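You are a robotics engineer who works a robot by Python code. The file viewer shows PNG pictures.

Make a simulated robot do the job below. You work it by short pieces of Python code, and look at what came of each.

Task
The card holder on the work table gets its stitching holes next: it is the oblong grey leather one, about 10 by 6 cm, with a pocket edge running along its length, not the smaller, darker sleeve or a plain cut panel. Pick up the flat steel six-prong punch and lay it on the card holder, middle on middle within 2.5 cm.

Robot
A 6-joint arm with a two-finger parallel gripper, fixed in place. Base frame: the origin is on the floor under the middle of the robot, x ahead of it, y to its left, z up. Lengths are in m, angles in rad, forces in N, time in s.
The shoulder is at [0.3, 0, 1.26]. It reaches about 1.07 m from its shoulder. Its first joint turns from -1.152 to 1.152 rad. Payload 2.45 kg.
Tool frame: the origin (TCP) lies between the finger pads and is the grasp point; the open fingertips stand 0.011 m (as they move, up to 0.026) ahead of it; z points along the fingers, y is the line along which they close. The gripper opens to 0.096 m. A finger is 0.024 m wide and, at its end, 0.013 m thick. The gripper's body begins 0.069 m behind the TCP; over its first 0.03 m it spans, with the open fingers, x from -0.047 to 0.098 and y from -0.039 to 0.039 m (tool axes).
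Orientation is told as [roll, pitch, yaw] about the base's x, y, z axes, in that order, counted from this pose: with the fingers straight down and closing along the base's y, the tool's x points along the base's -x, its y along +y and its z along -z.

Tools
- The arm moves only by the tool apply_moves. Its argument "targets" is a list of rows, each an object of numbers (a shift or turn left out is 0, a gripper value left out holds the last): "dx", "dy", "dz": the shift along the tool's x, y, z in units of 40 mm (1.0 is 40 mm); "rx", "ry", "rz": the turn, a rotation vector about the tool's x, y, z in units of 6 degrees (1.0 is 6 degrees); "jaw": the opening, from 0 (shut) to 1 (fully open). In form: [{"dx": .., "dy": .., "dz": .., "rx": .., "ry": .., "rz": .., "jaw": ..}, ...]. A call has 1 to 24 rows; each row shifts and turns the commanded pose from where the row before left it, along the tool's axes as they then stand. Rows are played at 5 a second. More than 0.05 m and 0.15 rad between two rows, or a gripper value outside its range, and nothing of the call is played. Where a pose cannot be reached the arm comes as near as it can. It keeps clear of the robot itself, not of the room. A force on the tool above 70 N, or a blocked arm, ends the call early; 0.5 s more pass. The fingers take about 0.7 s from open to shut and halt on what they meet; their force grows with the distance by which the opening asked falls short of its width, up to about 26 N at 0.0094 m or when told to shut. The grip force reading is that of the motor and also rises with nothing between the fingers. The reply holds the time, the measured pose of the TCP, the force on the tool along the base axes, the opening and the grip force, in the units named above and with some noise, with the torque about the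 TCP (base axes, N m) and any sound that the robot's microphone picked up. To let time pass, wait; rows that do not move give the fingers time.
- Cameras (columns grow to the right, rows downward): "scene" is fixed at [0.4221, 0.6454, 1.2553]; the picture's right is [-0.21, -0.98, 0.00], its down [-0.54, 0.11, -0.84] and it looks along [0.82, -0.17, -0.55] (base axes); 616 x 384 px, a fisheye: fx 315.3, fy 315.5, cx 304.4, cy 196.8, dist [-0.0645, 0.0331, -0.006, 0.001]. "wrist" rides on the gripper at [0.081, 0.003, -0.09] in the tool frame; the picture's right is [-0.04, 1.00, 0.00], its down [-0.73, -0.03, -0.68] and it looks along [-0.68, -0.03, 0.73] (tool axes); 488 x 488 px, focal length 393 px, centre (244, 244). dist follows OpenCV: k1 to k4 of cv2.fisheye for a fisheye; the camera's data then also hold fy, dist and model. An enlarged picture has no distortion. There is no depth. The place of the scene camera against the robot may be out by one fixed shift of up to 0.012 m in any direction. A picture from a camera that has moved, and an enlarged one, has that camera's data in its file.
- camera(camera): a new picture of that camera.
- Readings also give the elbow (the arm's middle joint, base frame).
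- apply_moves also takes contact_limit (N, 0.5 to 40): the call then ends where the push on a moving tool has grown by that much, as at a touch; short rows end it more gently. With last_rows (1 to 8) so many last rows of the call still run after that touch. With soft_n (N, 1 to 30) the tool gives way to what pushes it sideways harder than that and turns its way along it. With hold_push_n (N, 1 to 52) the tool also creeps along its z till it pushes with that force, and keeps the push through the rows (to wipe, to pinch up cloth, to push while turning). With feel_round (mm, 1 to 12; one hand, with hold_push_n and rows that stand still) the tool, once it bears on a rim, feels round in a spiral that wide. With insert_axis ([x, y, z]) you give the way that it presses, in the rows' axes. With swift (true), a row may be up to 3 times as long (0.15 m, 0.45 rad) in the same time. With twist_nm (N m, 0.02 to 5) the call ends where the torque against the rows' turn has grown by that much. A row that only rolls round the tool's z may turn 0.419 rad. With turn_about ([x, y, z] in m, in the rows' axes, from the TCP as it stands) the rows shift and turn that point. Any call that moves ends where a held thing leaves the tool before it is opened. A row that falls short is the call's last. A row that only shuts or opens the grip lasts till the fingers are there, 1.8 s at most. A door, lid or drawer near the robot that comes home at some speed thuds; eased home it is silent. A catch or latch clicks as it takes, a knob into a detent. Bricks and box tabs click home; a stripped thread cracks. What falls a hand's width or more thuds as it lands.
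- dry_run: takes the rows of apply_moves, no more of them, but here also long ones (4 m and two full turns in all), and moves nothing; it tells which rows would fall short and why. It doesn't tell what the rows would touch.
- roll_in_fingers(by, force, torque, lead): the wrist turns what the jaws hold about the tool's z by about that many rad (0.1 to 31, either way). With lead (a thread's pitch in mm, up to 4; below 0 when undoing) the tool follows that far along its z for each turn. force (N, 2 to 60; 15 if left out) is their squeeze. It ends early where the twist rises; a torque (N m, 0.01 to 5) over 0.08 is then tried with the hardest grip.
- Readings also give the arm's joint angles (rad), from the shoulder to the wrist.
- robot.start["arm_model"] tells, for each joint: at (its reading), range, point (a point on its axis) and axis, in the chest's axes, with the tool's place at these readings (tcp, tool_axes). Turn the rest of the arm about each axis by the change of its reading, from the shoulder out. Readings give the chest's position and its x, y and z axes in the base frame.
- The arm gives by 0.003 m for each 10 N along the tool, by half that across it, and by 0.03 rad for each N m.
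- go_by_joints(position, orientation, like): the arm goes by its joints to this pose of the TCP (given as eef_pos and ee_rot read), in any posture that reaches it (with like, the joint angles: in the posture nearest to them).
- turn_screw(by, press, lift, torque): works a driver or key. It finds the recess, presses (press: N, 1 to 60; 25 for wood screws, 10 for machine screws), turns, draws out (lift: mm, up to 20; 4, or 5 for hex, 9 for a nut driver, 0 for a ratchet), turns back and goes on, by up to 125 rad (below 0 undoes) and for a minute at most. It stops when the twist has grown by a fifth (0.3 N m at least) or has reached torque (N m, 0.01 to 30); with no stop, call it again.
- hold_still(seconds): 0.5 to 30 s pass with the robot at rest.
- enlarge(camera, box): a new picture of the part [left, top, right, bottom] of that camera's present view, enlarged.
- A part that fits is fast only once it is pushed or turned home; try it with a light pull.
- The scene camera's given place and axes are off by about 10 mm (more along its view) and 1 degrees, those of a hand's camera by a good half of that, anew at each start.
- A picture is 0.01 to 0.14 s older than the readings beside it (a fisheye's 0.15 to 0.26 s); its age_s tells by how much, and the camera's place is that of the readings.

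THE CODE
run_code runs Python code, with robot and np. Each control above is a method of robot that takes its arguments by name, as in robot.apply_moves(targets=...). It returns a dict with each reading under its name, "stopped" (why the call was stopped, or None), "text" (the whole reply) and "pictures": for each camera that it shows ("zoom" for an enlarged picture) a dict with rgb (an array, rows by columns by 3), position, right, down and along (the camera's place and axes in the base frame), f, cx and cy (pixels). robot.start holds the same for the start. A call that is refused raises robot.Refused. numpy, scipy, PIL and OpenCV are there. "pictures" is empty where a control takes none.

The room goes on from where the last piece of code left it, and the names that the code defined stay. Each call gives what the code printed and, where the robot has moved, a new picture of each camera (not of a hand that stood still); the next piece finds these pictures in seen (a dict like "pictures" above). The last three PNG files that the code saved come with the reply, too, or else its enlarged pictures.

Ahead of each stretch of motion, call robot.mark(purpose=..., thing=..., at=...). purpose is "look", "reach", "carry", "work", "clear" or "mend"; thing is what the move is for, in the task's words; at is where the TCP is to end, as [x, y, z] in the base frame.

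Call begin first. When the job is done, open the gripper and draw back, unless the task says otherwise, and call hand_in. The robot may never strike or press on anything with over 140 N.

Request:
begin()

```text
The code runs in /workdir/runs/start0.
time: 0.0
eef_pos: [0.542, 0.1145, 0.7295]
ee_rot: [0.003, 0.001, -0.001]
force: [0.0, -0.1, -0.1]
moment: [0.01, -0.01, 0.02]
opening: 0.0959
finger_force: 0.1
joint angles: [-0.438, -0.344, 0.0, 2.34, 0.002, -1.993, 0.44]
elbow: [0.2011, -0.0473, 0.8274]
chest position: [0.3018, -0.0001, 1.2594]
chest axes: [[1.0, -0.0002, -0.0015], [0.0002, 1.0, -0.0001], [0.0015, 0.0001, 1.0]]
at 0 s; pictures: scene, wrist
```

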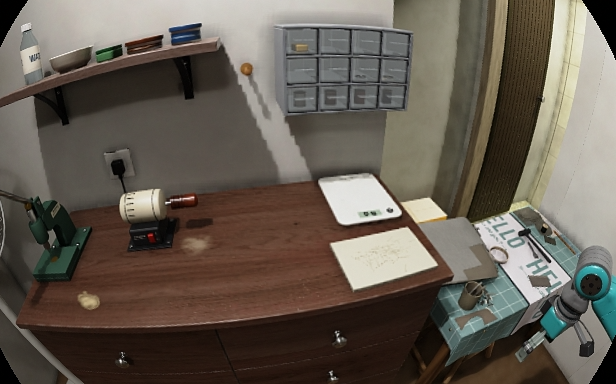

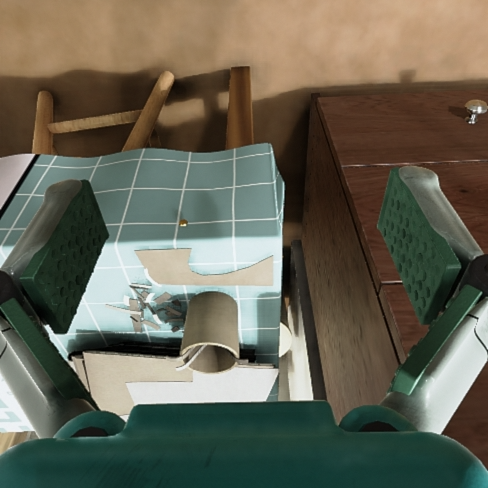

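```python
print(robot.start['arm_model'])
for k,v in robot.start['pictures'].items():
    print(k,{a:b for a,b in v.items() if a!='rgb'})
r=robot.enlarge(camera='scene',box=[410,180,616,384])
z0=r['pictures']['zoom']
r=robot.enlarge(camera='scene',box=[480,195,590,305])
z1=r['pictures']['zoom']
print({a:b for a,b in z1.items() if a!='rgb'}, z1['rgb'].shape)
```

```text
{'at': [-0.4379, -0.34383, 0.0, 2.34014, 0.00175, -1.99299, 0.44035], 'range': [[-1.11701, 1.11701], [-1.46608, 2.16421], [0.0, 0.0], [0.03491, 2.56563], [-2.86234, 2.86234], [-2.00713, 2.00713], [-3.00197, 3.00197]], 'point': [[-0.002, -0.0002, 0.1008], [-0.0019, -0.0002, 0.0008], [-0.0425, -0.0193, -0.125], [-0.1022, -0.0474, -0.4323], [0.0174, 0.0086, -0.4174], [0.2387, 0.1123, -0.3062], [0.2389, 0.1125, -0.3762]], 'axis': [[0.0015, 0.0001, -1.0], [0.424, -0.9057, 0.0005], [0.0, 0.0, 0.0], [0.424, -0.9057, 0.0005], [0.8243, 0.3861, 0.414], [0.4247, -0.9054, -0.0011], [0.0037, 0.0029, -1.0]], 'slides': [False, False, False, False, False, False, False], 'tcp': [0.2395, 0.1129, -0.5278], 'tool_axes': [[-1.0, 0.0018, -0.0037], [0.0018, 1.0, 0.003], [0.0037, 0.0029, -1.0]]}
scene {'position': array([0.4221, 0.6454, 1.2553]), 'right': array([-0.2052, -0.9787,  0.    ]), 'down': array([-0.5383,  0.1128, -0.8352]), 'along': array([ 0.8174, -0.1713, -0.55  ]), 'f': 315.3, 'cx': 304.4, 'cy': 196.8, 'fy': 315.5, 'dist': array([-0.0645,  0.0331, -0.006 ,  0.001 ]), 'model': 'fisheye', 'age_s': 0.176}
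wrist {'position': array([0.461 , 0.1173, 0.8206]), 'right': array([0.042 , 0.9991, 0.0037]), 'down': array([ 0.7328, -0.0333,  0.6797]), 'along': array([ 0.6793, -0.0259, -0.7335]), 'f': 393.2, 'cx': 244.0, 'cy': 244.0, 'age_s': 0.027}
{'position': array([0.4221, 0.6454, 1.2553]), 'right': array([-0.2052, -0.9787,  0.    ]), 'down': array([-0.5383,  0.1128, -0.8352]), 'along': array([ 0.8174, -0.1713, -0.55  ]), 'f': 736.1, 'cx': -468.9, 'cy': 105.6, 'age_s': 0.176} (616, 616, 3)
at 0 s; pictures: 002_zoom.png, 003_zoom.png
```

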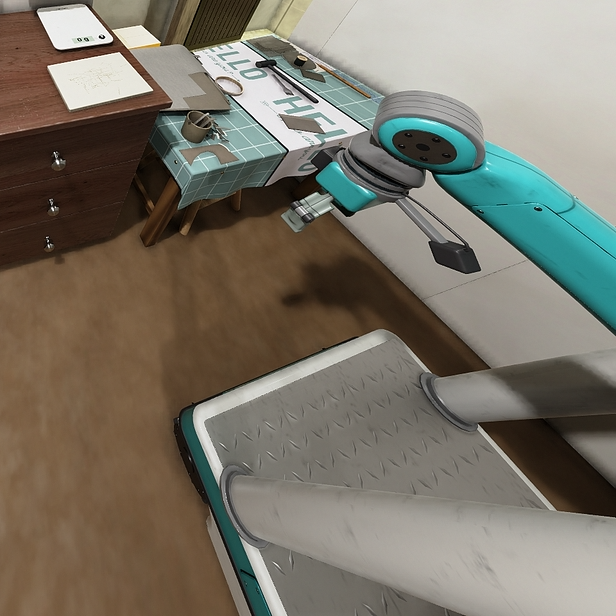

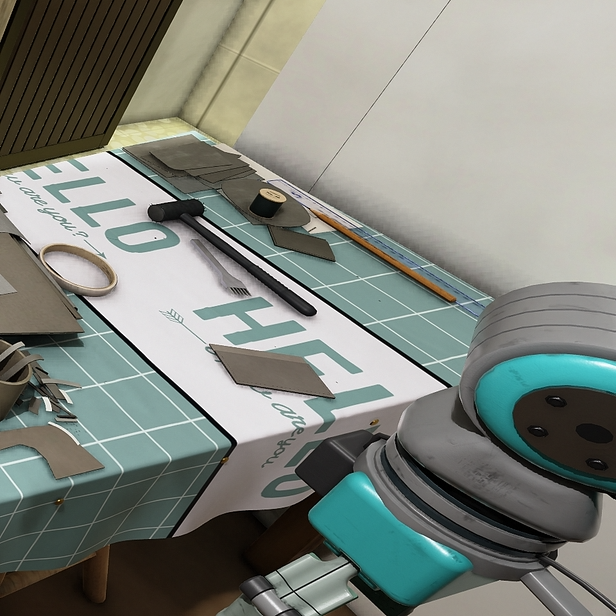

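```python
r=robot.enlarge(camera='scene',box=[508,232,553,277])
z2=r['pictures']['zoom']
r=robot.enlarge(camera='scene',box=[520,260,560,300])
z3=r['pictures']['zoom']
r=robot.enlarge(camera='scene',box=[515,200,570,255])
z4=r['pictures']['zoom']
for z in (z2,z3,z4): print({a:b for a,b in z.items() if a!='rgb'}, z['rgb'].shape)
```

```text
{'position': array([0.4221, 0.6454, 1.2553]), 'right': array([-0.2052, -0.9787,  0.    ]), 'down': array([-0.5383,  0.1128, -0.8352]), 'along': array([ 0.8174, -0.1713, -0.55  ]), 'f': 1964.1, 'cx': -1534.9, 'cy': -171.3, 'age_s': 0.176} (616, 616, 3)
{'position': array([0.4221, 0.6454, 1.2553]), 'right': array([-0.2052, -0.9787,  0.    ]), 'down': array([-0.5383,  0.1128, -0.8352]), 'along': array([ 0.8174, -0.1713, -0.55  ]), 'f': 1939.2, 'cx': -1670.6, 'cy': -398.3, 'age_s': 0.176} (616, 616, 3)
{'position': array([0.4221, 0.6454, 1.2553]), 'right': array([-0.2052, -0.9787,  0.    ]), 'down': array([-0.5383,  0.1128, -0.8352]), 'along': array([ 0.8174, -0.1713, -0.55  ]), 'f': 1559.7, 'cx': -1271.9, 'cy': 91.5, 'age_s': 0.176} (616, 616, 3)
at 0 s; pictures: 004_zoom.png, 005_zoom.png, 006_zoom.png
```

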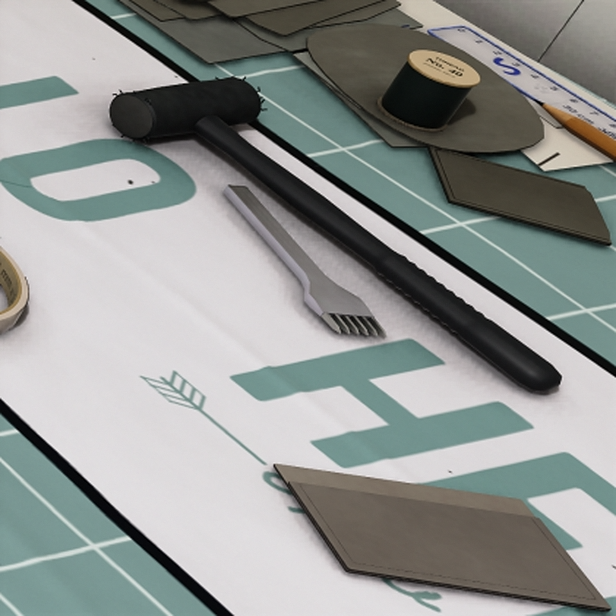

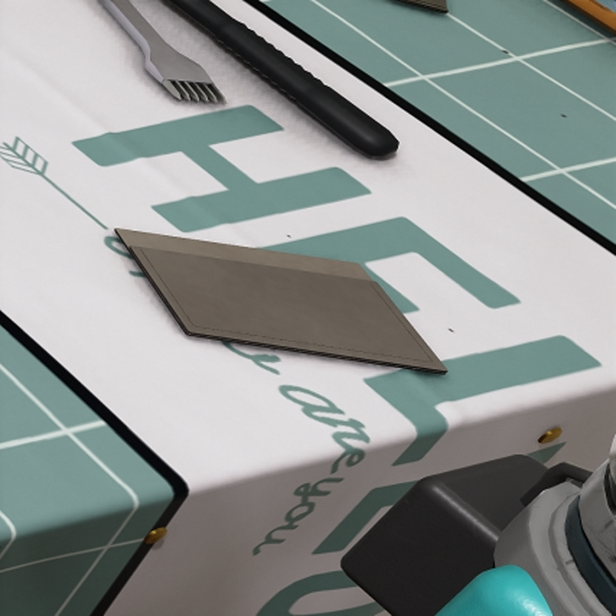

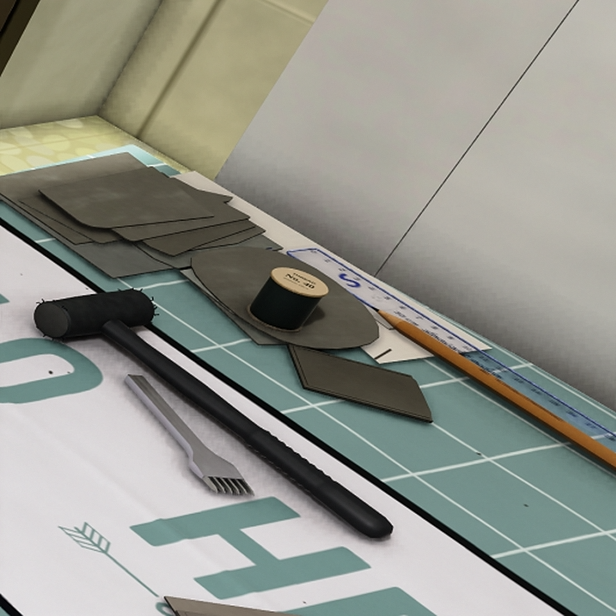

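```python
r=robot.enlarge(camera='scene',box=[445,290,505,350])
z5=r['pictures']['zoom']
r=robot.enlarge(camera='wrist',box=[110,180,300,370])
z6=r['pictures']['zoom']
for z in (z5,z6): print({a:b for a,b in z.items() if a!='rgb'}, z['rgb'].shape)
```

```text
{'position': array([0.4221, 0.6454, 1.2553]), 'right': array([-0.2052, -0.9787,  0.    ]), 'down': array([-0.5383,  0.1128, -0.8352]), 'along': array([ 0.8174, -0.1713, -0.55  ]), 'f': 1725.6, 'cx': -869.8, 'cy': -547.2, 'age_s': 0.176} (616, 616, 3)
{'position': array([0.461 , 0.1173, 0.8206]), 'right': array([0.042 , 0.9991, 0.0037]), 'down': array([ 0.7328, -0.0333,  0.6797]), 'along': array([ 0.6793, -0.0259, -0.7335]), 'f': 1009.8, 'cx': 344.2, 'cy': 164.4, 'age_s': 0.027} (488, 488, 3)
at 0 s; pictures: 007_zoom.png, 008_zoom.png
```

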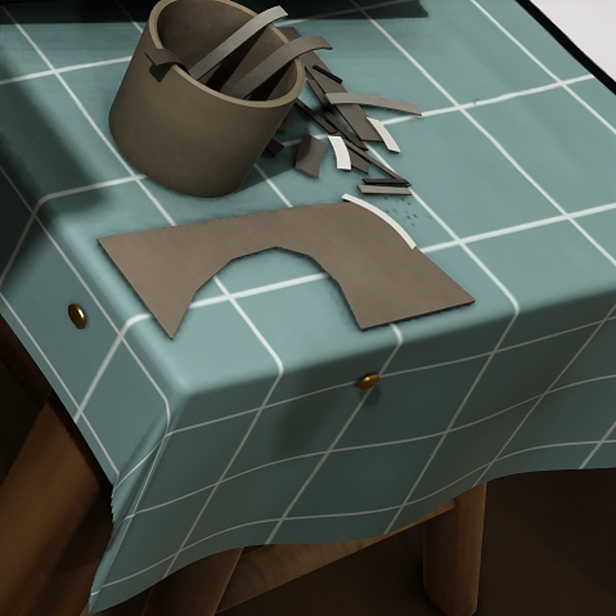

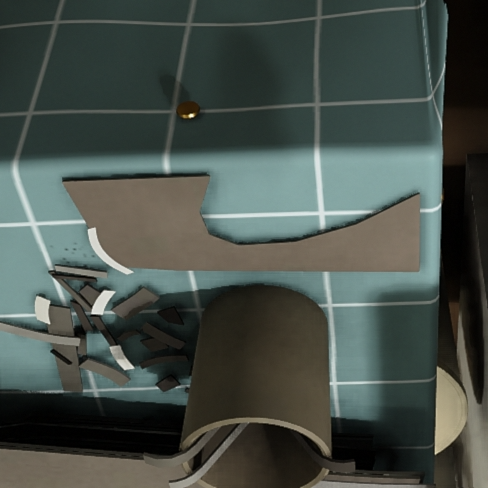

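```python
def ray(p,u,v):
    d=np.array(p['right'])*(u-p['cx'])/p['f']+np.array(p['down'])*(v-p['cy'])/p['f']+np.array(p['along'])
    return np.array(p['position']),d/np.linalg.norm(d)
def tri(*rays):
    A=np.zeros((3,3));b=np.zeros(3)
    for o,d in rays:
        M=np.eye(3)-np.outer(d,d);A+=M;b+=M@o
    x=np.linalg.solve(A,b)
    return x,[round(float(np.linalg.norm(np.cross(x-o,d))),4) for o,d in rays]
def onz(p,u,v,z):
    o,d=ray(p,u,v);return o+d*(z-o[2])/d[2]
def proj(p,x):
    q=np.array(x)-p['position'];w=q@p['along']
    return np.array([p['cx']+p['f']*(q@p['right'])/w,p['cy']+p['f']*(q@p['down'])/w])
np.set_printoptions(precision=4,suppress=True)
for a,b in [((97,238),(419,270)),((172,338),(419,194)),((362,328),(209,176)),((475,301),(63,181)),((368,381),(188,110))]:
    print(tri(ray(z5,*a),ray(z6,*b)))
```

```text
(array([0.771 , 0.1363, 0.5486]), [0.0014, 0.0014])
(array([0.7248, 0.1361, 0.5505]), [0.0022, 0.0022])
(array([0.7094, 0.0594, 0.5548]), [0.0011, 0.0011])
(array([0.7078, 0.0068, 0.5576]), [0.0003, 0.0003])
(array([0.7017, 0.0499, 0.5252]), [0.0018, 0.0018])
at 0 s; pictures: none, as the robot has not moved
```

```python
for zt in (0.553,):
    print('punch', [onz(z2,*p,zt+.005) for p in [(236,186),(318,283),(360,333)]])
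    print('mallet', [onz(z2,*p,zt+.01) for p in [(205,125),(385,262),(548,380),(128,117),(255,100)]])
    c=[onz(z3,*p,zt+.003) for p in [(114,229),(364,265),(447,372),(188,335)]]
    print('holder',c,np.mean(c,0),[np.linalg.norm(c[i]-c[i-1]) for i in range(4)])
    c=[onz(z4,*p,zt+.003) for p in [(289,346),(413,377),(433,421),(304,388)]]
    print('sleeve',c,np.mean(c,0),[np.linalg.norm(c[i]-c[i-1]) for i in range(4)])
    print('ring',onz(z1,78,270,zt+.01))
```

```text
punch [array([ 0.953, -0.381,  0.558]), array([ 0.8906, -0.3571,  0.558 ]), array([ 0.861 , -0.3457,  0.558 ])]
mallet [array([ 0.9899, -0.4005,  0.563 ]), array([ 0.8917, -0.3947,  0.563 ]), array([ 0.8181, -0.3938,  0.563 ]), array([ 1.0033, -0.3668,  0.563 ]), array([ 1.0007, -0.4446,  0.563 ])]
holder [array([ 0.8096, -0.2375,  0.556 ]), array([ 0.7719, -0.3249,  0.556 ]), array([ 0.7231, -0.3025,  0.556 ]), array([ 0.759 , -0.2161,  0.556 ])] [ 0.7659 -0.2703  0.556 ] [np.float64(0.05485266765276141), np.float64(0.09522484868344631), np.float64(0.0537081987352538), np.float64(0.09357924834201864)]
sleeve [array([ 0.9563, -0.5084,  0.556 ]), array([ 0.9168, -0.5564,  0.556 ]), array([ 0.8836, -0.5264,  0.556 ]), array([ 0.9231, -0.4781,  0.556 ])] [ 0.9199 -0.5173  0.556 ] [np.float64(0.0449624031933823), np.float64(0.06210439436189567), np.float64(0.044716054551412976), np.float64(0.06238290909129772)]
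ring [ 0.9341 -0.1754  0.563 ]
at 0 s; pictures: none, as the robot has not moved
```

```python
from scipy.spatial.transform import Rotation as Rot, Slerp
R0=np.diag([-1.,1,-1])
def Rof(rpy): return Rot.from_euler('xyz',rpy).as_matrix()@R0
def rpyof(R): return Rot.from_matrix(R@R0.T).as_euler('xyz')
def row(p0,Ra,p1,Rb,jaw=None):
    d=Ra.T@(np.array(p1)-p0)/0.04
    w=Rot.from_matrix(Ra.T@Rb).as_rotvec()/np.radians(6)
    o=dict(dx=float(d[0]),dy=float(d[1]),dz=float(d[2]),rx=float(w[0]),ry=float(w[1]),rz=float(w[2]))
    if jaw is not None:o['jaw']=float(jaw)
    return o
P=np.array(robot.start['eef_pos']);Rc=Rof(robot.start['ee_rot'])
for lean in (0,5,8,11,15):
    Rg=Rof([0,-np.radians(lean),np.radians(-21)])
    r=robot.dry_run(targets=[row(P,Rc,[0.88,-0.355,0.62],Rg),row(np.array([0.88,-0.355,0.62]),Rg,[0.905,-0.363,0.565],Rg)])
    print(lean,r['text'])
```

```text
0 would fall short: row 2 (row 2: the arm is stretched; short by 0.004 m and 0.0 rad; no clear posture reaches the last pose from here; it does with the tool turned by [-0.192, -0.489, 0.0] rad about the base axes)
5 every row is in reach
8 every row is in reach
11 every row is in reach
15 every row is in reach
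at 0 s; pictures: scene, wrist
```

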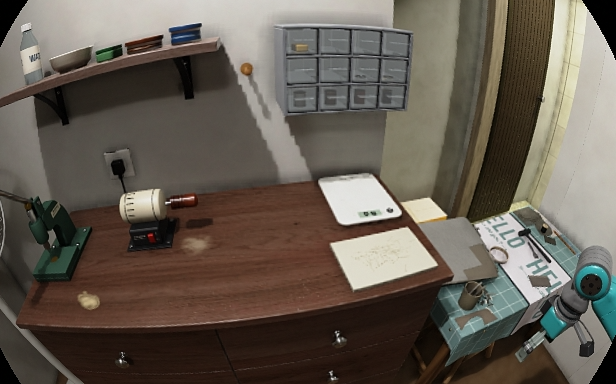

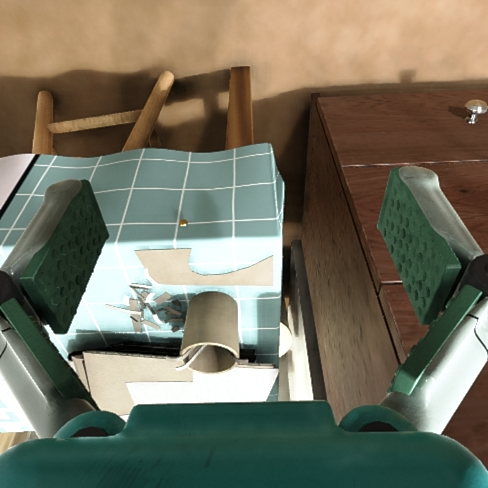

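```python
JAW=1.0
def path_rows(pts,R1,n,jaw1=None,ease=True):
    # Bezier through control points from the commanded pose, eased in time
    ctrl=[P.copy()]+[np.array(p,float) for p in pts]
    def bez(t):
        c=ctrl
        while len(c)>1:c=[a*(1-t)+b*t for a,b in zip(c[:-1],c[1:])]
        return c[0]
    sl=Slerp([0,1],Rot.from_matrix([Rc,R1]))
    rows=[];p,R=P.copy(),Rc.copy()
    for i in range(1,n+1):
        t=i/n;s=(0.5-0.5*np.cos(np.pi*t)) if ease else t
        s=min(max(s,0),1)
        p1=bez(s);Rb=sl(s).as_matrix()
        rows.append(row(p,R,p1,Rb,None if jaw1 is None else JAW+(jaw1-JAW)*min(1,t*1.5)));p,R=p1,Rb
    return rows,p,R
def go(pts,R1,n,jaw1=None,ease=True,**kw):
    global P,Rc,JAW
    rows,p,R=path_rows(pts,R1,n,jaw1,ease)
    r=robot.apply_moves(targets=rows,**kw)
    P,Rc=p,R
    if jaw1 is not None:JAW=jaw1
    if r['stopped']:P=np.array(r['eef_pos']);Rc=Rof(r['ee_rot'])
    print(r['text']);return r
Rg=Rof([0,-np.radians(7),np.radians(-21)])
robot.mark(purpose='reach',thing='flat steel six-prong punch',at=[0.905,-0.363,0.57])
r=go([[0.755,-0.235,0.68]],Rg,14)
w1=robot.camera(camera='wrist')['pictures']['wrist']
```

```text
time: 4.0
eef_pos: [0.7529, -0.2361, 0.6823]
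ee_rot: [-0.003, -0.126, -0.367]
force: [0.4, 0.4, -0.1]
moment: [-0.01, 0.0, -0.01]
opening: 0.0959
finger_force: 0.1
joint angles: [0.487, 0.119, 0.0, 1.758, 0.014, -1.751, -0.119]
elbow: [0.3813, -0.0449, 0.8228]
joints allow a turn about the tool's z of: [2.967, -2.793]
chest position: [0.3021, -0.0004, 1.2593]
chest axes: [[1.0, 0.0, -0.0017], [0.0, 1.0, 0.0002], [0.0017, -0.0002, 1.0]]
at 4 s; pictures: scene, wrist
```

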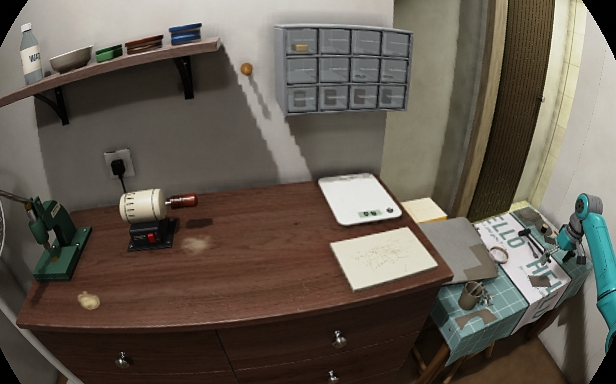

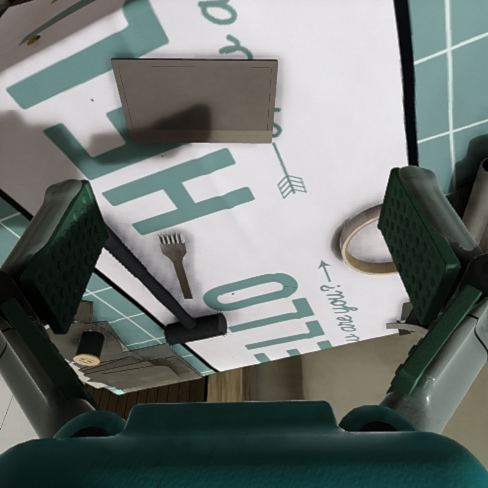

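```python
wa=robot.enlarge(camera='wrist',box=[100,5,290,195])['pictures']['zoom']
wb=robot.enlarge(camera='wrist',box=[125,215,225,315])['pictures']['zoom']
print(wa['position'])
```

```text
[ 0.6696 -0.1996  0.7621]
at 4 s; pictures: 018_zoom.png, 019_zoom.png
```

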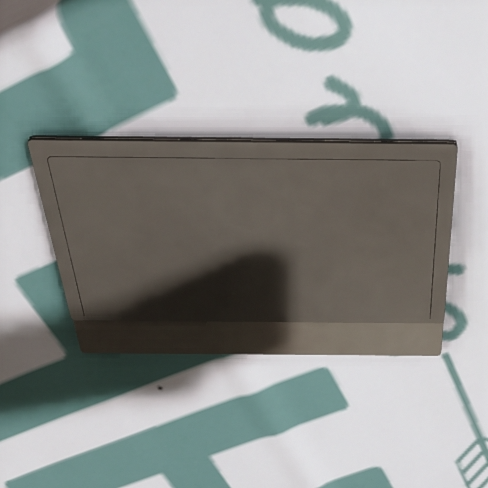

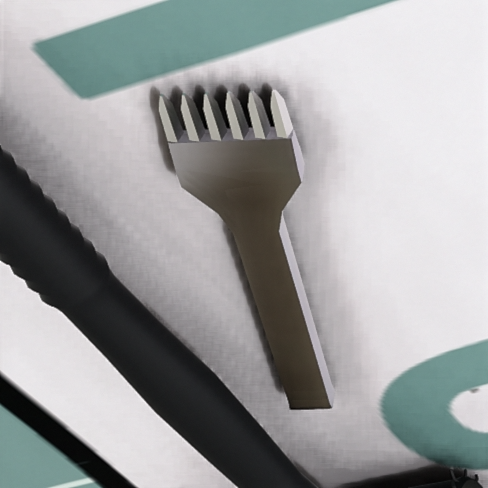

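```python
H=[]
for a,b in [((114,229),(441,354)),((364,265),(81,353)),((447,372),(27,140)),((188,334),(457,144))]:
    t=tri(ray(z3,*a),ray(wa,*b));print(t);H.append(t[0])
H=np.array(H);print(H.mean(0),[np.linalg.norm(H[i]-H[i-1]) for i in range(4)])
print('speck',tri(ray(z3,289,236),ray(wa,160,387)))
print('H corner',tri(ray(z2,410,338),ray(wb,86,99)),tri(ray(z2,445,364),ray(wb,33,45)))
print('tail',tri(ray(z2,228,185),ray(wb,329,408)),tri(ray(z2,246,186),ray(wb,290,408)))
for zt in (0.545,0.55,0.555):
    print(zt,[onz(wb,*p,zt+.005) for p in [(309,408),(255,232),(229,140),(218,92)]])
    c=[onz(wa,*p,zt+.003) for p in [(441,354),(81,353),(27,140),(457,144)]]
    print(np.mean(c,0),[np.linalg.norm(c[i]-c[i-1]) for i in range(4)])
```

```text
(array([ 0.8121, -0.2415,  0.5535]), [0.001, 0.001])
(array([ 0.7707, -0.3164,  0.5632]), [0.0021, 0.0021])
(array([ 0.7256, -0.2998,  0.5583]), [0.0033, 0.0033])
(array([ 0.7634, -0.2208,  0.5536]), [0.0025, 0.0025])
[ 0.7679 -0.2696  0.5571] [np.float64(0.0529659323853817), np.float64(0.08612765964356242), np.float64(0.048314501444201886), np.float64(0.0876432055561558)]
speck (array([ 0.7913, -0.3083,  0.5571]), [0.001, 0.001])
H corner (array([ 0.8532, -0.3651,  0.5573]), [0.001, 0.001]) (array([ 0.8371, -0.3635,  0.5589]), [0.0004, 0.0004])
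tail (array([ 0.9533, -0.3763,  0.5566]), [0.0021, 0.0021]) (array([ 0.9504, -0.3837,  0.5568]), [0.0025, 0.0025])
0.545 [array([ 0.9574, -0.3833,  0.55  ]), array([ 0.9014, -0.363 ,  0.55  ]), array([ 0.8771, -0.3537,  0.55  ]), array([ 0.8657, -0.3489,  0.55  ])]
[ 0.7747 -0.2737  0.548 ] [np.float64(0.052975494860901695), np.float64(0.09066986367293485), np.float64(0.05346564832848799), np.float64(0.09091946591354082)]
0.55 [array([ 0.9506, -0.379 ,  0.555 ]), array([ 0.8959, -0.3591,  0.555 ]), array([ 0.8722, -0.3501,  0.555 ]), array([ 0.861 , -0.3454,  0.555 ])]
[ 0.7722 -0.272   0.553 ] [np.float64(0.051738327769334694), np.float64(0.08855239838398267), np.float64(0.05221703440208703), np.float64(0.0887961715204175)]
0.555 [array([ 0.9438, -0.3747,  0.56  ]), array([ 0.8904, -0.3553,  0.56  ]), array([ 0.8673, -0.3465,  0.56  ]), array([ 0.8564, -0.3419,  0.56  ])]
[ 0.7698 -0.2703  0.558 ] [np.float64(0.05050116067776758), np.float64(0.08643493309503039), np.float64(0.050968420475686047), np.float64(0.08667287712729416)]
at 4 s; pictures: none, as the robot has not moved
```

```python
robot.mark(purpose='reach',thing='flat steel six-prong punch',at=[0.902,-0.361,0.575])
r=go([[0.86,-0.335,0.67],[0.893,-0.357,0.628]],Rg,10,jaw1=0.32)
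w2=robot.camera(camera='wrist')['pictures']['wrist']
S2=r
```

```text
time: 6.3
eef_pos: [0.8908, -0.3595, 0.6303]
ee_rot: [0.005, -0.118, -0.364]
force: [-0.5, 0.2, -0.3]
moment: [0.03, 0.02, -0.02]
opening: 0.0311
finger_force: 0.1
joint angles: [0.555, 0.56, 0.0, 0.981, 0.026, -1.424, -0.192]
elbow: [0.5302, -0.1434, 0.9019]
joints allow a turn about the tool's z of: [3.142, -2.793]
chest position: [0.3031, -0.0009, 1.2613]
chest axes: [[1.0, 0.0, -0.0019], [0.0, 1.0, 0.0005], [0.0019, -0.0005, 1.0]]
at 6 s; pictures: scene, wrist
```

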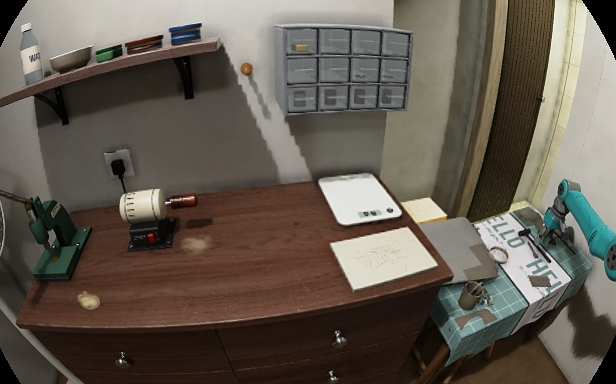

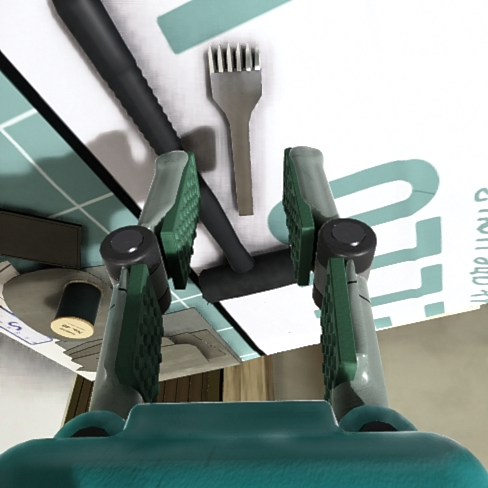

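```python
wc=robot.enlarge(camera='wrist',box=[120,5,340,225])['pictures']['zoom']
wd=robot.enlarge(camera='wrist',box=[140,130,340,330])['pictures']['zoom']
z7=robot.enlarge(camera='scene',box=[515,220,565,270])['pictures']['zoom']
print(wc['position'])
```

```text
[ 0.8069 -0.3233  0.7089]
at 6 s; pictures: 023_zoom.png, 024_zoom.png, 025_zoom.png
```

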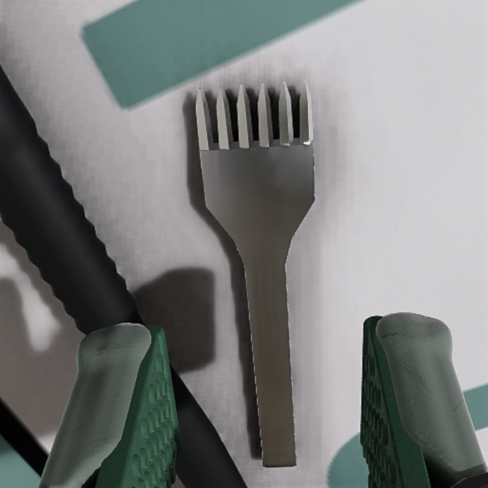

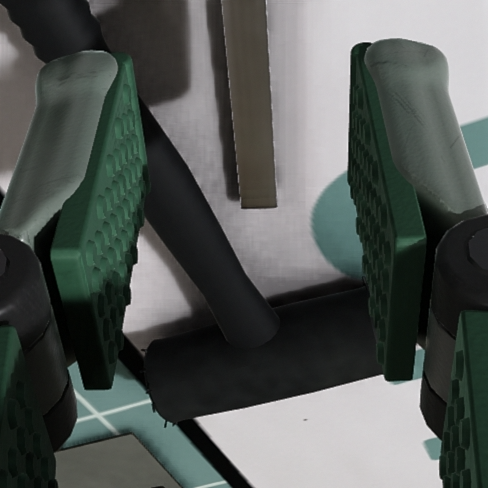

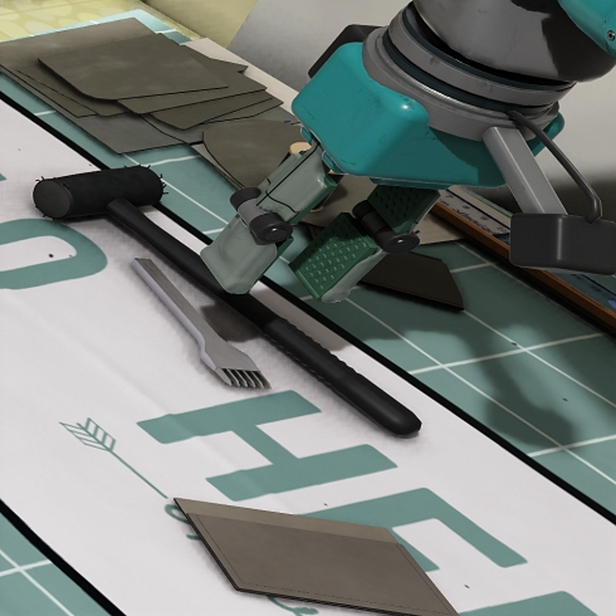

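```python
pairs={'Hc1':((86,99),(126,110)),'Hc2':((33,45),(81,30)),'tailL':((290,408),(263,467)),'tailR':((329,408),(296,465)),
'shL':((167,142),(200,151)),'shR':((292,138),(313,145)),'bL':((181,186),(206,206)),'bR':((300,182),(314,200)),'nL':((233,233),(245,267)),'nR':((280,231),(286,265))}
T={}
for k,(a,b) in pairs.items():
    T[k],e=tri(ray(wb,*a),ray(wc,*b));print(k,T[k],e)
print('speck O',tri(ray(w1,234,293),ray(w2,335,187)))
Rm=Rof(S2['ee_rot']);Pm=np.array(S2['eef_pos'])
# fingertips in the tool frame (assume pad edge at tool x=+0.012 / -0.012)
def tool_ray(p,u,v):
    o,d=ray(p,u,v);return Rm.T@(o-Pm),Rm.T@d
for nm,uv,x in [('L near',(131,57),.012),('R near',(352,46),.012),('L far',(149,180),-.012),('R far',(349,172),-.012)]:
    o,d=tool_ray(wd,*uv);print(nm,o+d*(x-o[0])/d[0])
print(o)
for s in (1,-1):
  for x in (.012,-.012):
    print(s,x,proj(z7,Pm+Rm@np.array([x,s*0.0155,0.022])))
```

```text
Hc1 [ 0.8639 -0.3759  0.5434] [0.0006, 0.0006]
Hc2 [ 0.8487 -0.3759  0.5437] [0.0006, 0.0006]
tailL [ 0.9565 -0.3885  0.5486] [0.001, 0.001]
tailR [ 0.958  -0.3799  0.5499] [0.0009, 0.0009]
shL [ 0.8743 -0.3654  0.5485] [0.0007, 0.0007]
shR [ 0.8821 -0.3455  0.5479] [0.0009, 0.0009]
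bL [ 0.8842 -0.3689  0.5497] [0.0009, 0.0009]
bR [ 0.8916 -0.3491  0.5495] [0.0009, 0.0009]
nL [ 0.8998 -0.3676  0.5495] [0.0009, 0.0009]
nR [ 0.903  -0.3597  0.5491] [0.0009, 0.0009]
speck O (array([ 0.9482, -0.3307,  0.5603]), [0.0025, 0.0025])
L near [ 0.012  -0.0163  0.0338]
R near [0.012  0.0154 0.0347]
L far [-0.012  -0.0167  0.0365]
R far [-0.012   0.0158  0.037 ]
[ 0.0814  0.0044 -0.0888]
1 0.012 [241.1844 286.1924]
1 -0.012 [216.2454 251.6976]
-1 0.012 [305.577  292.8816]
-1 -0.012 [279.2638 258.1068]
at 6 s; pictures: none, as the robot has not moved
```

```python
tail=(T['tailL']+T['tailR'])/2; neck=(T['nL']+T['nR'])/2; sh=(T['shL']+T['shR'])/2
zt=0.5435
tail=onz(wc,279.5,466,0.5493);neck=onz(wc,265.5,266,0.5493);tip=onz(wc,253,84,0.5465)
u=tail-neck;u[2]=0;u/=np.linalg.norm(u);v=np.cross([0,0,1],u)
print('yaw',np.degrees(np.arctan2(u[1],u[0])),'tip',tip,'tail',tail,'mid',(tip+tail)/2)
loc=lambda x:np.array([(x-tip)@u,(x-neck)@v,x[2]])
print('neck',loc(neck),'tail',loc(tail),'tcp',loc(Pm))
for p,uv in [(wc,(60,170)),(wc,(110,255)),(wc,(135,305)),(wd,(145,105)),(wd,(185,165)),(wd,(240,260))]:
    print('mallet edge',loc(onz(p,*uv,zt+.011)))
print('finger mid ray hits punch plane',loc(onz(wd,241.5,51.5,.5493)),loc(onz(wd,249,176,.5493)))
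print('cmd',P,loc(P),rpyof(Rc))
print(robot.camera(camera='wrist')['text'])
```

```text
yaw -20.11604930125483 tip [ 0.8674 -0.3521  0.5465] tail [ 0.9562 -0.3846  0.5493] mid [ 0.9118 -0.3684  0.5479]
neck [0.0354 0.     0.5493] tail [ 0.0945 -0.      0.5493] tcp [0.0245 0.0011 0.6303]
mallet edge [ 0.0099 -0.0362  0.5545]
mallet edge [ 0.0278 -0.0305  0.5545]
mallet edge [ 0.0397 -0.0276  0.5545]
mallet edge [ 0.0581 -0.0215  0.5545]
mallet edge [ 0.0751 -0.0151  0.5545]
mallet edge [ 0.1069 -0.0052  0.5545]
finger mid ray hits punch plane [ 0.0499 -0.0012  0.5493] [ 0.0841 -0.0017  0.5493]
cmd [ 0.893 -0.357  0.628] [0.0257 0.0042 0.628 ] [ 0.     -0.1222 -0.3665]
taken
at 6 s; pictures: none, as the robot has not moved
```

```python
for p in (w2,wc,wd): print(p['position'],p['along'],p['right'])
from scipy.optimize import least_squares
obs=[] # (name, pic, uv, kind, view)
def add(n,*l):
    for p,uv in l: obs.append((n,p,uv))
for i,(a,b) in enumerate([((97,238),(419,270)),((172,338),(419,194)),((362,328),(209,176)),((475,301),(63,181))]): add(f'off{i}',(z5,a),(z6,b))
add('tack',(z5,(368,381)),(z6,(188,110)))
for i,(a,b) in enumerate([((114,229),(441,354)),((364,265),(81,353)),((447,372),(27,140)),((188,334),(457,144))]): add(f'hold{i}',(z3,a),(wa,b))
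add('t_speck',(z3,(289,236)),(wa,(160,387)))
add('t_Hc1',(z2,(410,338)),(wb,(86,99)),(wc,(126,110)))
add('t_Hc2',(z2,(445,364)),(wb,(33,45)),(wc,(81,30)))
add('t_Hc3',(z3,(372,193)),(wa,(329,367))) if False else None
add('tailR',(z2,(228,185)),(wb,(329,408)),(wc,(296,465)))
add('tailL',(z2,(246,186)),(wb,(290,408)),(wc,(263,467)))
add('t_O',(z2,(130,182)),(w1,(234,293)))
for k in ('shL','shR','bL','bR','nL','nR'): add(k,(wb,pairs[k][0]),(wc,pairs[k][1]))
names=sorted({o[0] for o in obs})
X0=np.array([tri(*[ray(p,*uv) for n,p,uv in obs if n==k])[0] for k in names])
def isscene(p): return p['position'][2]>1.2
def adj(p,x):
    q=dict(p);A=np.c_[p['right'],p['down'],p['along']]
    y=x[:6] if isscene(p) else x[6:12]
    q['position']=p['position']+A@y[:3];B=A@Rot.from_rotvec(y[3:]).as_matrix()
    q['right'],q['down'],q['along']=B.T;return q
Rn=Rof([0.002,-0.120,-0.365])
def res(x):
    X=x[15:].reshape(-1,3);zt,zf,hw=x[12:15];out=[]
    for n,p,uv in obs:
        o,d=ray(adj(p,x),*uv);w=X[names.index(n)]-o
        out+=list(np.cross(w,d)/0.0008)
    for n,Xi in zip(names,X):
        if n.startswith('t_'):out.append((Xi[2]-zt)/0.0005)
        if n.startswith('off'):out.append((Xi[2]-zt-.0015)/0.001)
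        if n.startswith('hold'):out.append((Xi[2]-zt-.0025)/0.001)
    for p,uv,sx,sy in [(wd,(131,55),1,-1),(wd,(352,45),1,1),(wd,(149,180),-1,-1),(wd,(349,172),-1,1),(z7,(319,302),1,-1),(z7,(290,265),-1,-1)]:
        o,d=ray(adj(p,x),*uv);out+=list(np.cross(Pm+Rn@np.array([sx*hw,sy*.01555,zf])-o,d)/0.001)
    out+=list(x[:3]/.008)+list(x[3:6]/.012)+list(x[6:9]/.004)+list(x[9:12]/.007)+[(zf-.024)/.002,(hw-.012)/.001]
    return np.array(out)
x0=np.r_[np.zeros(12),.55,.024,.012,X0.ravel()]
s=least_squares(res,x0,x_scale=0.01);xs=s.x
cov=np.linalg.inv(s.jac.T@s.jac);sd=np.sqrt(np.diag(cov))
print(s.cost,len(s.fun));print(xs[:15]);print(sd[:15])
for n,Xi,e in zip(names,xs[15:].reshape(-1,3),sd[15:].reshape(-1,3)):print(n,Xi,e)
```

```text
[ 0.8069 -0.3233  0.7089] [ 0.7012 -0.2945 -0.6493] [0.3933 0.9194 0.0077]
[ 0.8069 -0.3233  0.7089] [ 0.7012 -0.2945 -0.6493] [0.3933 0.9194 0.0077]
[ 0.8069 -0.3233  0.7089] [ 0.7012 -0.2945 -0.6493] [0.3933 0.9194 0.0077]
13.048559912157438 182
[ 0.0027 -0.0049  0.02    0.0014  0.0058  0.0074  0.0007  0.0074 -0.0042
  0.0071 -0.0036  0.0064  0.5473  0.0253  0.0116]
[0.0027 0.0047 0.0052 0.0045 0.0032 0.004  0.0007 0.0014 0.0019 0.0037
 0.0028 0.0046 0.0022 0.0018 0.0004]
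bL [ 0.8856 -0.3699  0.5546] [0.0018 0.0014 0.003 ]
bR [ 0.8929 -0.3497  0.5549] [0.0018 0.0012 0.0029]
hold0 [ 0.8208 -0.2437  0.5496] [0.0012 0.0012 0.0022]
hold1 [ 0.7824 -0.3287  0.5501] [0.0011 0.0015 0.0023]
hold2 [ 0.7334 -0.3067  0.5497] [0.0011 0.0014 0.0023]
hold3 [ 0.7711 -0.2216  0.5499] [0.0012 0.0012 0.0022]
nL [ 0.9012 -0.3687  0.5544] [0.002  0.0014 0.0031]
nR [ 0.9044 -0.3606  0.5543] [0.002  0.0013 0.0031]
off0 [0.7811 0.135  0.5484] [0.0018 0.0011 0.0024]
off1 [0.7357 0.1349 0.5489] [0.0017 0.0011 0.0023]
off2 [0.7222 0.0552 0.5489] [0.0015 0.0011 0.0023]
off3 [ 0.7218 -0.0005  0.5489] [0.0015 0.0012 0.0024]
shL [ 0.8755 -0.3663  0.5535] [0.0016 0.0013 0.0029]
shR [ 0.8833 -0.346   0.5534] [0.0016 0.0012 0.0028]
t_Hc1 [ 0.8656 -0.3772  0.5473] [0.001  0.0011 0.0022]
t_Hc2 [ 0.8501 -0.3773  0.5473] [0.001  0.0011 0.0022]
t_O [ 0.9789 -0.3439  0.5472] [0.0016 0.0014 0.0022]
t_speck [ 0.8021 -0.3172  0.5473] [0.0011 0.0013 0.0022]
tack [0.7144 0.0452 0.5183] [0.0019 0.0013 0.003 ]
tailL [ 0.9599 -0.3909  0.5522] [0.0015 0.0013 0.0025]
tailR [ 0.9623 -0.3825  0.5526] [0.0015 0.0012 0.0024]
at 6 s; pictures: none, as the robot has not moved
```

```python
OFF=P-Pm   # commanded minus measured
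G=np.array([0.9143,-0.3672,0.574])
robot.mark(purpose='reach',thing='flat steel six-prong punch',at=G.tolist())
r=go([np.array([0.911,-0.366,0.615])+OFF,np.array([G[0],G[1],0.594])+OFF],Rg,6,jaw1=0.19)
S3=r
we=robot.enlarge(camera='wrist',box=[140,65,340,265])['pictures']['zoom']
z8=robot.enlarge(camera='scene',box=[515,228,555,268])['pictures']['zoom']
```

```text
time: 8.0
eef_pos: [0.9155, -0.3671, 0.5926]
ee_rot: [-0.003, -0.123, -0.364]
force: [0.5, 0.1, -0.4]
moment: [-0.01, 0.02, -0.02]
opening: 0.0184
finger_force: 0.0
joint angles: [0.545, 0.675, 0.0, 0.684, 0.021, -1.236, -0.185]
elbow: [0.5642, -0.1612, 0.939]
joints allow a turn about the tool's z of: [3.142, -2.793]
chest position: [0.3031, -0.0009, 1.2612]
chest axes: [[1.0, 0.0, -0.0019], [0.0, 1.0, 0.0005], [0.0019, -0.0005, 1.0]]
at 8 s; pictures: scene, wrist, 028_zoom.png, 029_zoom.png
```

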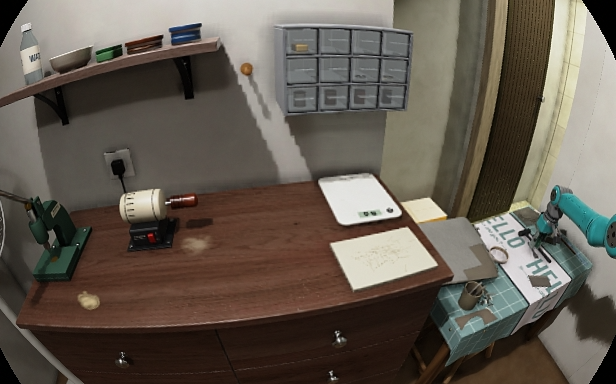

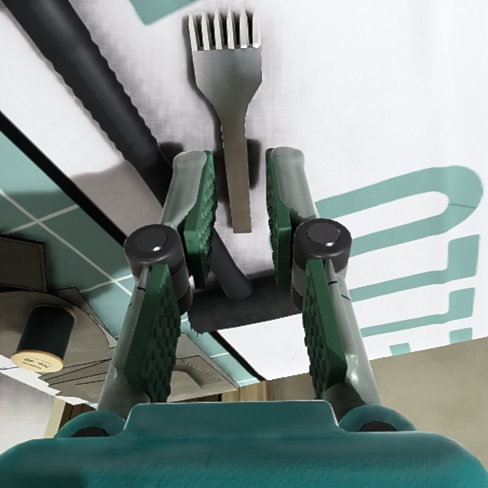

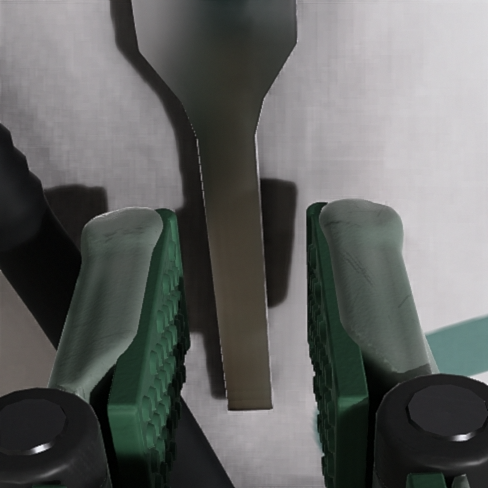

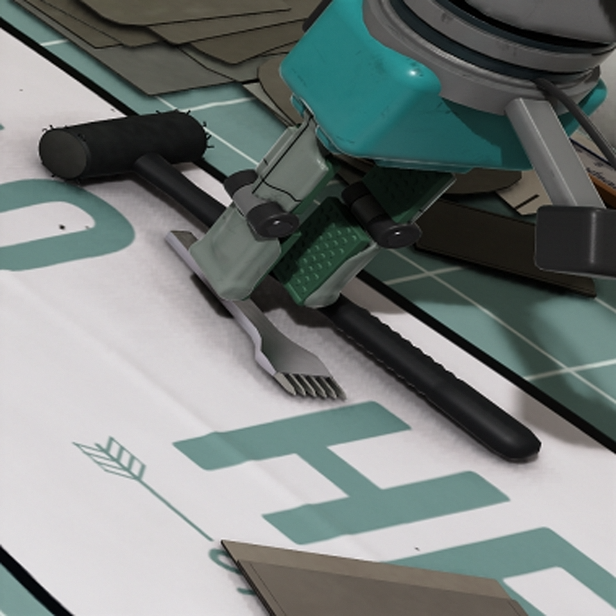

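```python
wf=robot.camera(camera='wrist')['pictures']['wrist']
add('nL',(we,(198,139)));add('nR',(we,(257,135)));add('tailL',(we,(228,410)));add('tailR',(we,(273,408)))
add('bL',(we,(140,52)));add('bR',(we,(297,42)));add('t_Hc1',(wf,(145,26)));add('t_O',(wf,(999,999))) if False else None
s=least_squares(res,xs,x_scale=0.01);xs=s.x;print(s.cost,xs[:15])
X=dict(zip(names,xs[15:].reshape(-1,3)))
neck=(X['nL']+X['nR'])/2;tail=(X['tailL']+X['tailR'])/2
u=tail-neck;u[2]=0;u/=np.linalg.norm(u);v=np.cross([0,0,1],u)
zt=xs[12]
tip=onz(adj(wc,xs),253,84,zt+.003)
loc=lambda x:np.array([(x-tip)@u,(x-neck)@v,x[2]-zt])
print('neck',loc(neck),'tail',loc(tail),np.degrees(np.arctan2(u[1],u[0])))
# present tool pose from the camera's motion
A=lambda p:np.c_[p['right'],p['down'],p['along']]
dR=A(we)@np.linalg.inv(A(wd));P3=we['position']+dR@(Pm-wd['position']);R3=dR@Rn
print(P3,loc(P3),rpyof(R3))
for sy in (-1,1):
  for sx in (1,-1):
    print(sy,sx,loc(P3+R3@[sx*.0116,sy*.0092,xs[13]+.0005]),loc(P3+R3@[sx*.0116,sy*.0222,xs[13]]))
for p,uv in [(wc,(110,255)),(wc,(135,305)),(wd,(145,105)),(wd,(185,165)),(we,(50,210)),(we,(80,250)),(we,(190,405))]:
    print('mallet edge',loc(onz(adj(p,xs),*uv,zt+.011)))
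```

```text
21.431205635749546 [ 0.0035 -0.0045  0.0207  0.0046  0.0065  0.0093  0.0008  0.0063 -0.0034
  0.0001 -0.0041  0.0079  0.5482  0.0247  0.0116]
neck [0.0361 0.     0.007 ] tail [ 0.0977 -0.      0.0057] -20.687433996436496
[ 0.9152 -0.3674  0.5954] [0.0477 0.0019 0.0471] [-0.0048 -0.1271 -0.3645]
-1 1 [ 0.0393 -0.0074  0.0207] [ 0.0392 -0.0204  0.0213]
-1 -1 [ 0.0623 -0.0075  0.0237] [ 0.0622 -0.0205  0.0242]
1 1 [0.0394 0.011  0.0207] [0.0394 0.024  0.0211]
1 -1 [0.0624 0.0109 0.0236] [0.0624 0.0239 0.024 ]
mallet edge [ 0.0282 -0.031   0.011 ]
mallet edge [ 0.0403 -0.028   0.011 ]
mallet edge [ 0.059  -0.0218  0.011 ]
mallet edge [ 0.0762 -0.0153  0.011 ]
mallet edge [ 0.0456 -0.0278  0.011 ]
mallet edge [ 0.0534 -0.0247  0.011 ]
mallet edge [ 0.0911 -0.011   0.011 ]
at 8 s; pictures: none, as the robot has not moved
```

```python
robot.mark(purpose='reach',thing='flat steel six-prong punch',at=[0.9115,-0.3655,0.573])
d=-0.004*u+0.0004*v
pts=[P+d*.7+[0,0,-.005],P+d+[0,0,-.010],P+d+[0,0,-.0145],P+d+[0,0,-.0175],P+d+[0,0,-.0195],P+d+[0,0,-.021],P+d+[0,0,-.022]]
rows=[];p=P.copy()
for q in pts: rows.append(row(p,Rc,q,Rc));p=q
r=robot.apply_moves(targets=rows,contact_limit=3)
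print(r['text'],r['stopped']);S4=r
Pprev=P.copy();P=p
wg=robot.enlarge(camera='wrist',box=[140,65,340,265])['pictures']['zoom']
z9=robot.enlarge(camera='scene',box=[515,228,555,268])['pictures']['zoom']
print(wg['position']-we['position'])
```

```text
time: 9.6
eef_pos: [0.9111, -0.3653, 0.5781]
ee_rot: [-0.003, -0.123, -0.362]
force: [0.2, 0.0, -0.1]
moment: [0.0, -0.05, 0.03]
opening: 0.0184
finger_force: 0.0
joint angles: [0.545, 0.684, 0.0, 0.628, 0.021, -1.189, -0.187]
elbow: [0.57, -0.1602, 0.9399]
joints allow a turn about the tool's z of: [3.142, -2.793]
chest position: [0.3031, -0.0009, 1.2613]
chest axes: [[1.0, 0.0, -0.0019], [0.0, 1.0, 0.0005], [0.0019, -0.0005, 1.0]]
stopped in row 5: the force on the tool changed by as much as was asked; the commanded pose now lies on the row's line, as far along as the tool got stopped in row 5: the force on the tool changed by as much as was asked; the commanded pose now lies on the row's line, as far along as the tool got
[-0.0027  0.0009 -0.0157]
at 10 s; pictures: scene, wrist, 033_zoom.png, 034_zoom.png
```

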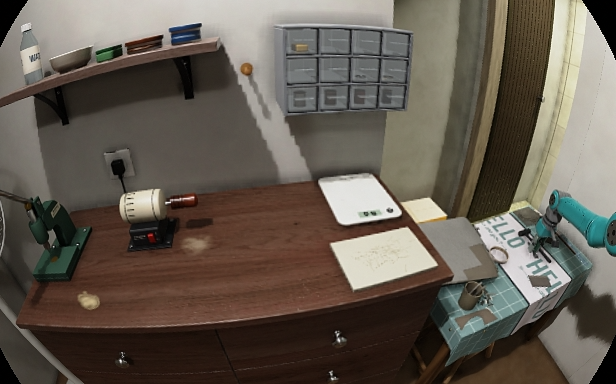

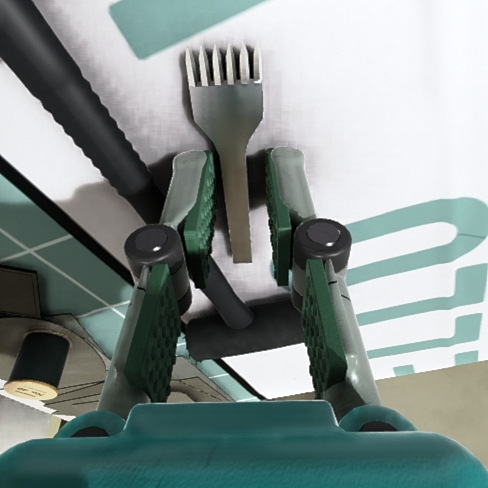

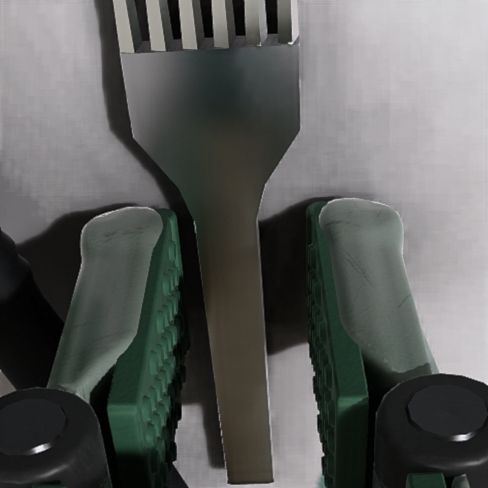

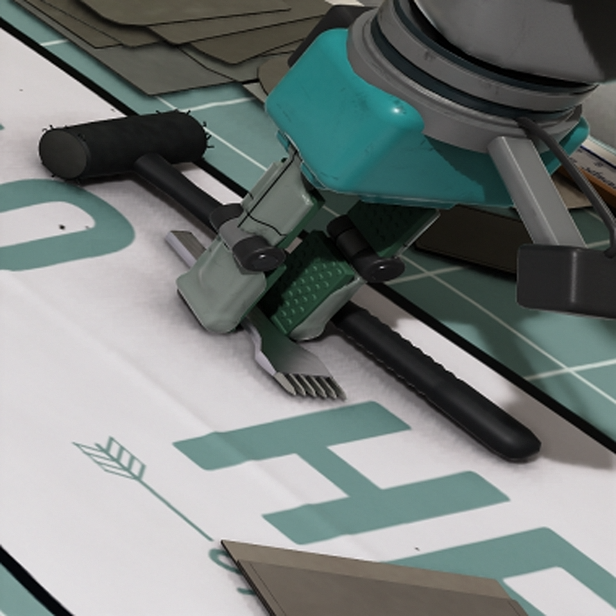

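```python
wh=robot.camera(camera='wrist')['pictures']['wrist']
add('nL',(wg,(194,221)));add('nR',(wg,(259,217)));add('tailL',(wg,(227,484)));add('tailR',(wg,(274,482)))
add('bL',(wg,(132,135)));add('bR',(wg,(299,128)));add('shL',(wg,(121,53)));add('shR',(wg,(298,43)));add('t_Hc1',(wh,(141,61)));add('t_Hc2',(wh,(107,6)))
s=least_squares(res,xs,x_scale=0.01);xs=s.x;print(s.cost,xs[:15])
X=dict(zip(names,xs[15:].reshape(-1,3)));zt=xs[12]
for k in ('nL','nR','bL','bR','tailL','tailR'):print(k,X[k])
dR=A(wg)@np.linalg.inv(A(wd));P4=wg['position']+dR@(Pm-wd['position']);R4=dR@Rn
print(P4)
for sy in (-1,1):
  for sx in (1,-1):
    print(sy,sx,loc(P4+R4@[sx*.0116,sy*.0092,xs[13]+.0005]))
robot.enlarge(camera='wrist',box=[235,120,320,205])
robot.enlarge(camera='wrist',box=[135,130,235,230])
robot.enlarge(camera='scene',box=[525,240,545,260])
```

```text
26.484529562879235 [ 0.004  -0.0042  0.0221  0.0063  0.0075  0.0101  0.0009  0.0057 -0.0029
 -0.0045 -0.0048  0.0085  0.5489  0.0243  0.0116]
nL [ 0.9017 -0.3689  0.5568]
nR [ 0.9047 -0.3608  0.5568]
bL [ 0.8867 -0.3703  0.5563]
bR [ 0.8941 -0.3504  0.5565]
tailL [ 0.96   -0.391   0.5548]
tailR [ 0.9623 -0.3826  0.5553]
[ 0.9125 -0.3663  0.5796]
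-1 1 [ 0.0363 -0.0074  0.0047]
-1 -1 [ 0.0594 -0.0074  0.0076]
1 1 [0.0364 0.011  0.0046]
1 -1 [0.0594 0.011  0.0075]
at 10 s; pictures: 037_zoom.png, 038_zoom.png, 039_zoom.png
```

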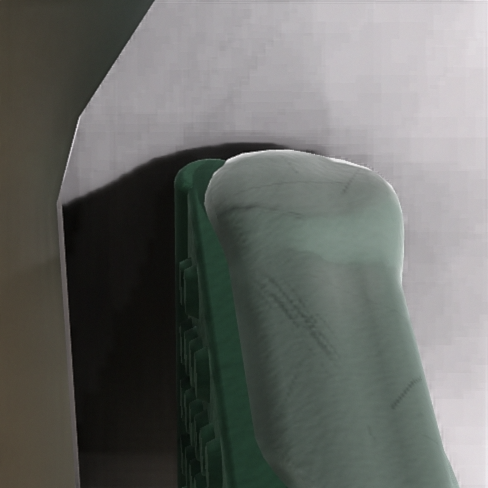

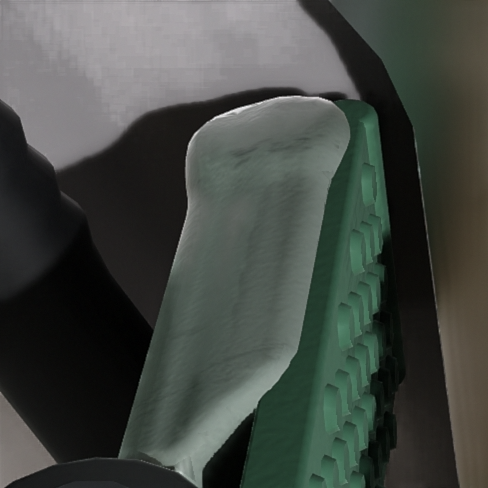

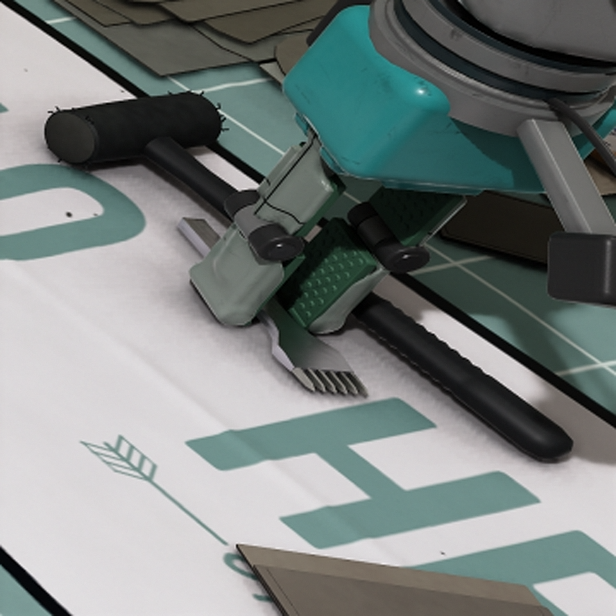

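```python
wi=robot.enlarge(camera='wrist',box=[135,130,235,230])['pictures']['zoom']
for p,uv,PP,RR in [(wc,(214,272),Pm,Rn),(we,(107,188),P3,R3),(wi,(349,97),P4,R4)]:
    print(loc(onz(adj(p,xs),*uv,zt)),loc(PP+RR@[.0116,-(.01555 if p is wc else .0092),xs[13]]))
import cv2
a=cv2.cvtColor(z8['rgb'],cv2.COLOR_RGB2GRAY).astype(np.float32);b=cv2.cvtColor(z9['rgb'],cv2.COLOR_RGB2GRAY).astype(np.float32)
for im in (a,b):
    m=im[380:470,440:550]<50;print(np.argwhere(m).mean(0),m.sum())
from PIL import Image
Image.fromarray(np.clip(128+2*(b-a),0,255).astype(np.uint8)).save('diff.png')
```

```text
[ 0.0405 -0.0115  0.    ] [ 0.0134 -0.0148  0.0559]
[ 0.0495 -0.0206  0.    ] [ 0.0392 -0.0074  0.021 ]
[ 0.0392 -0.0097  0.    ] [ 0.0363 -0.0074  0.0052]
[38.769  50.2225] 4238
[38.718  50.3509] 4269
at 10 s; pictures: diff.png
```

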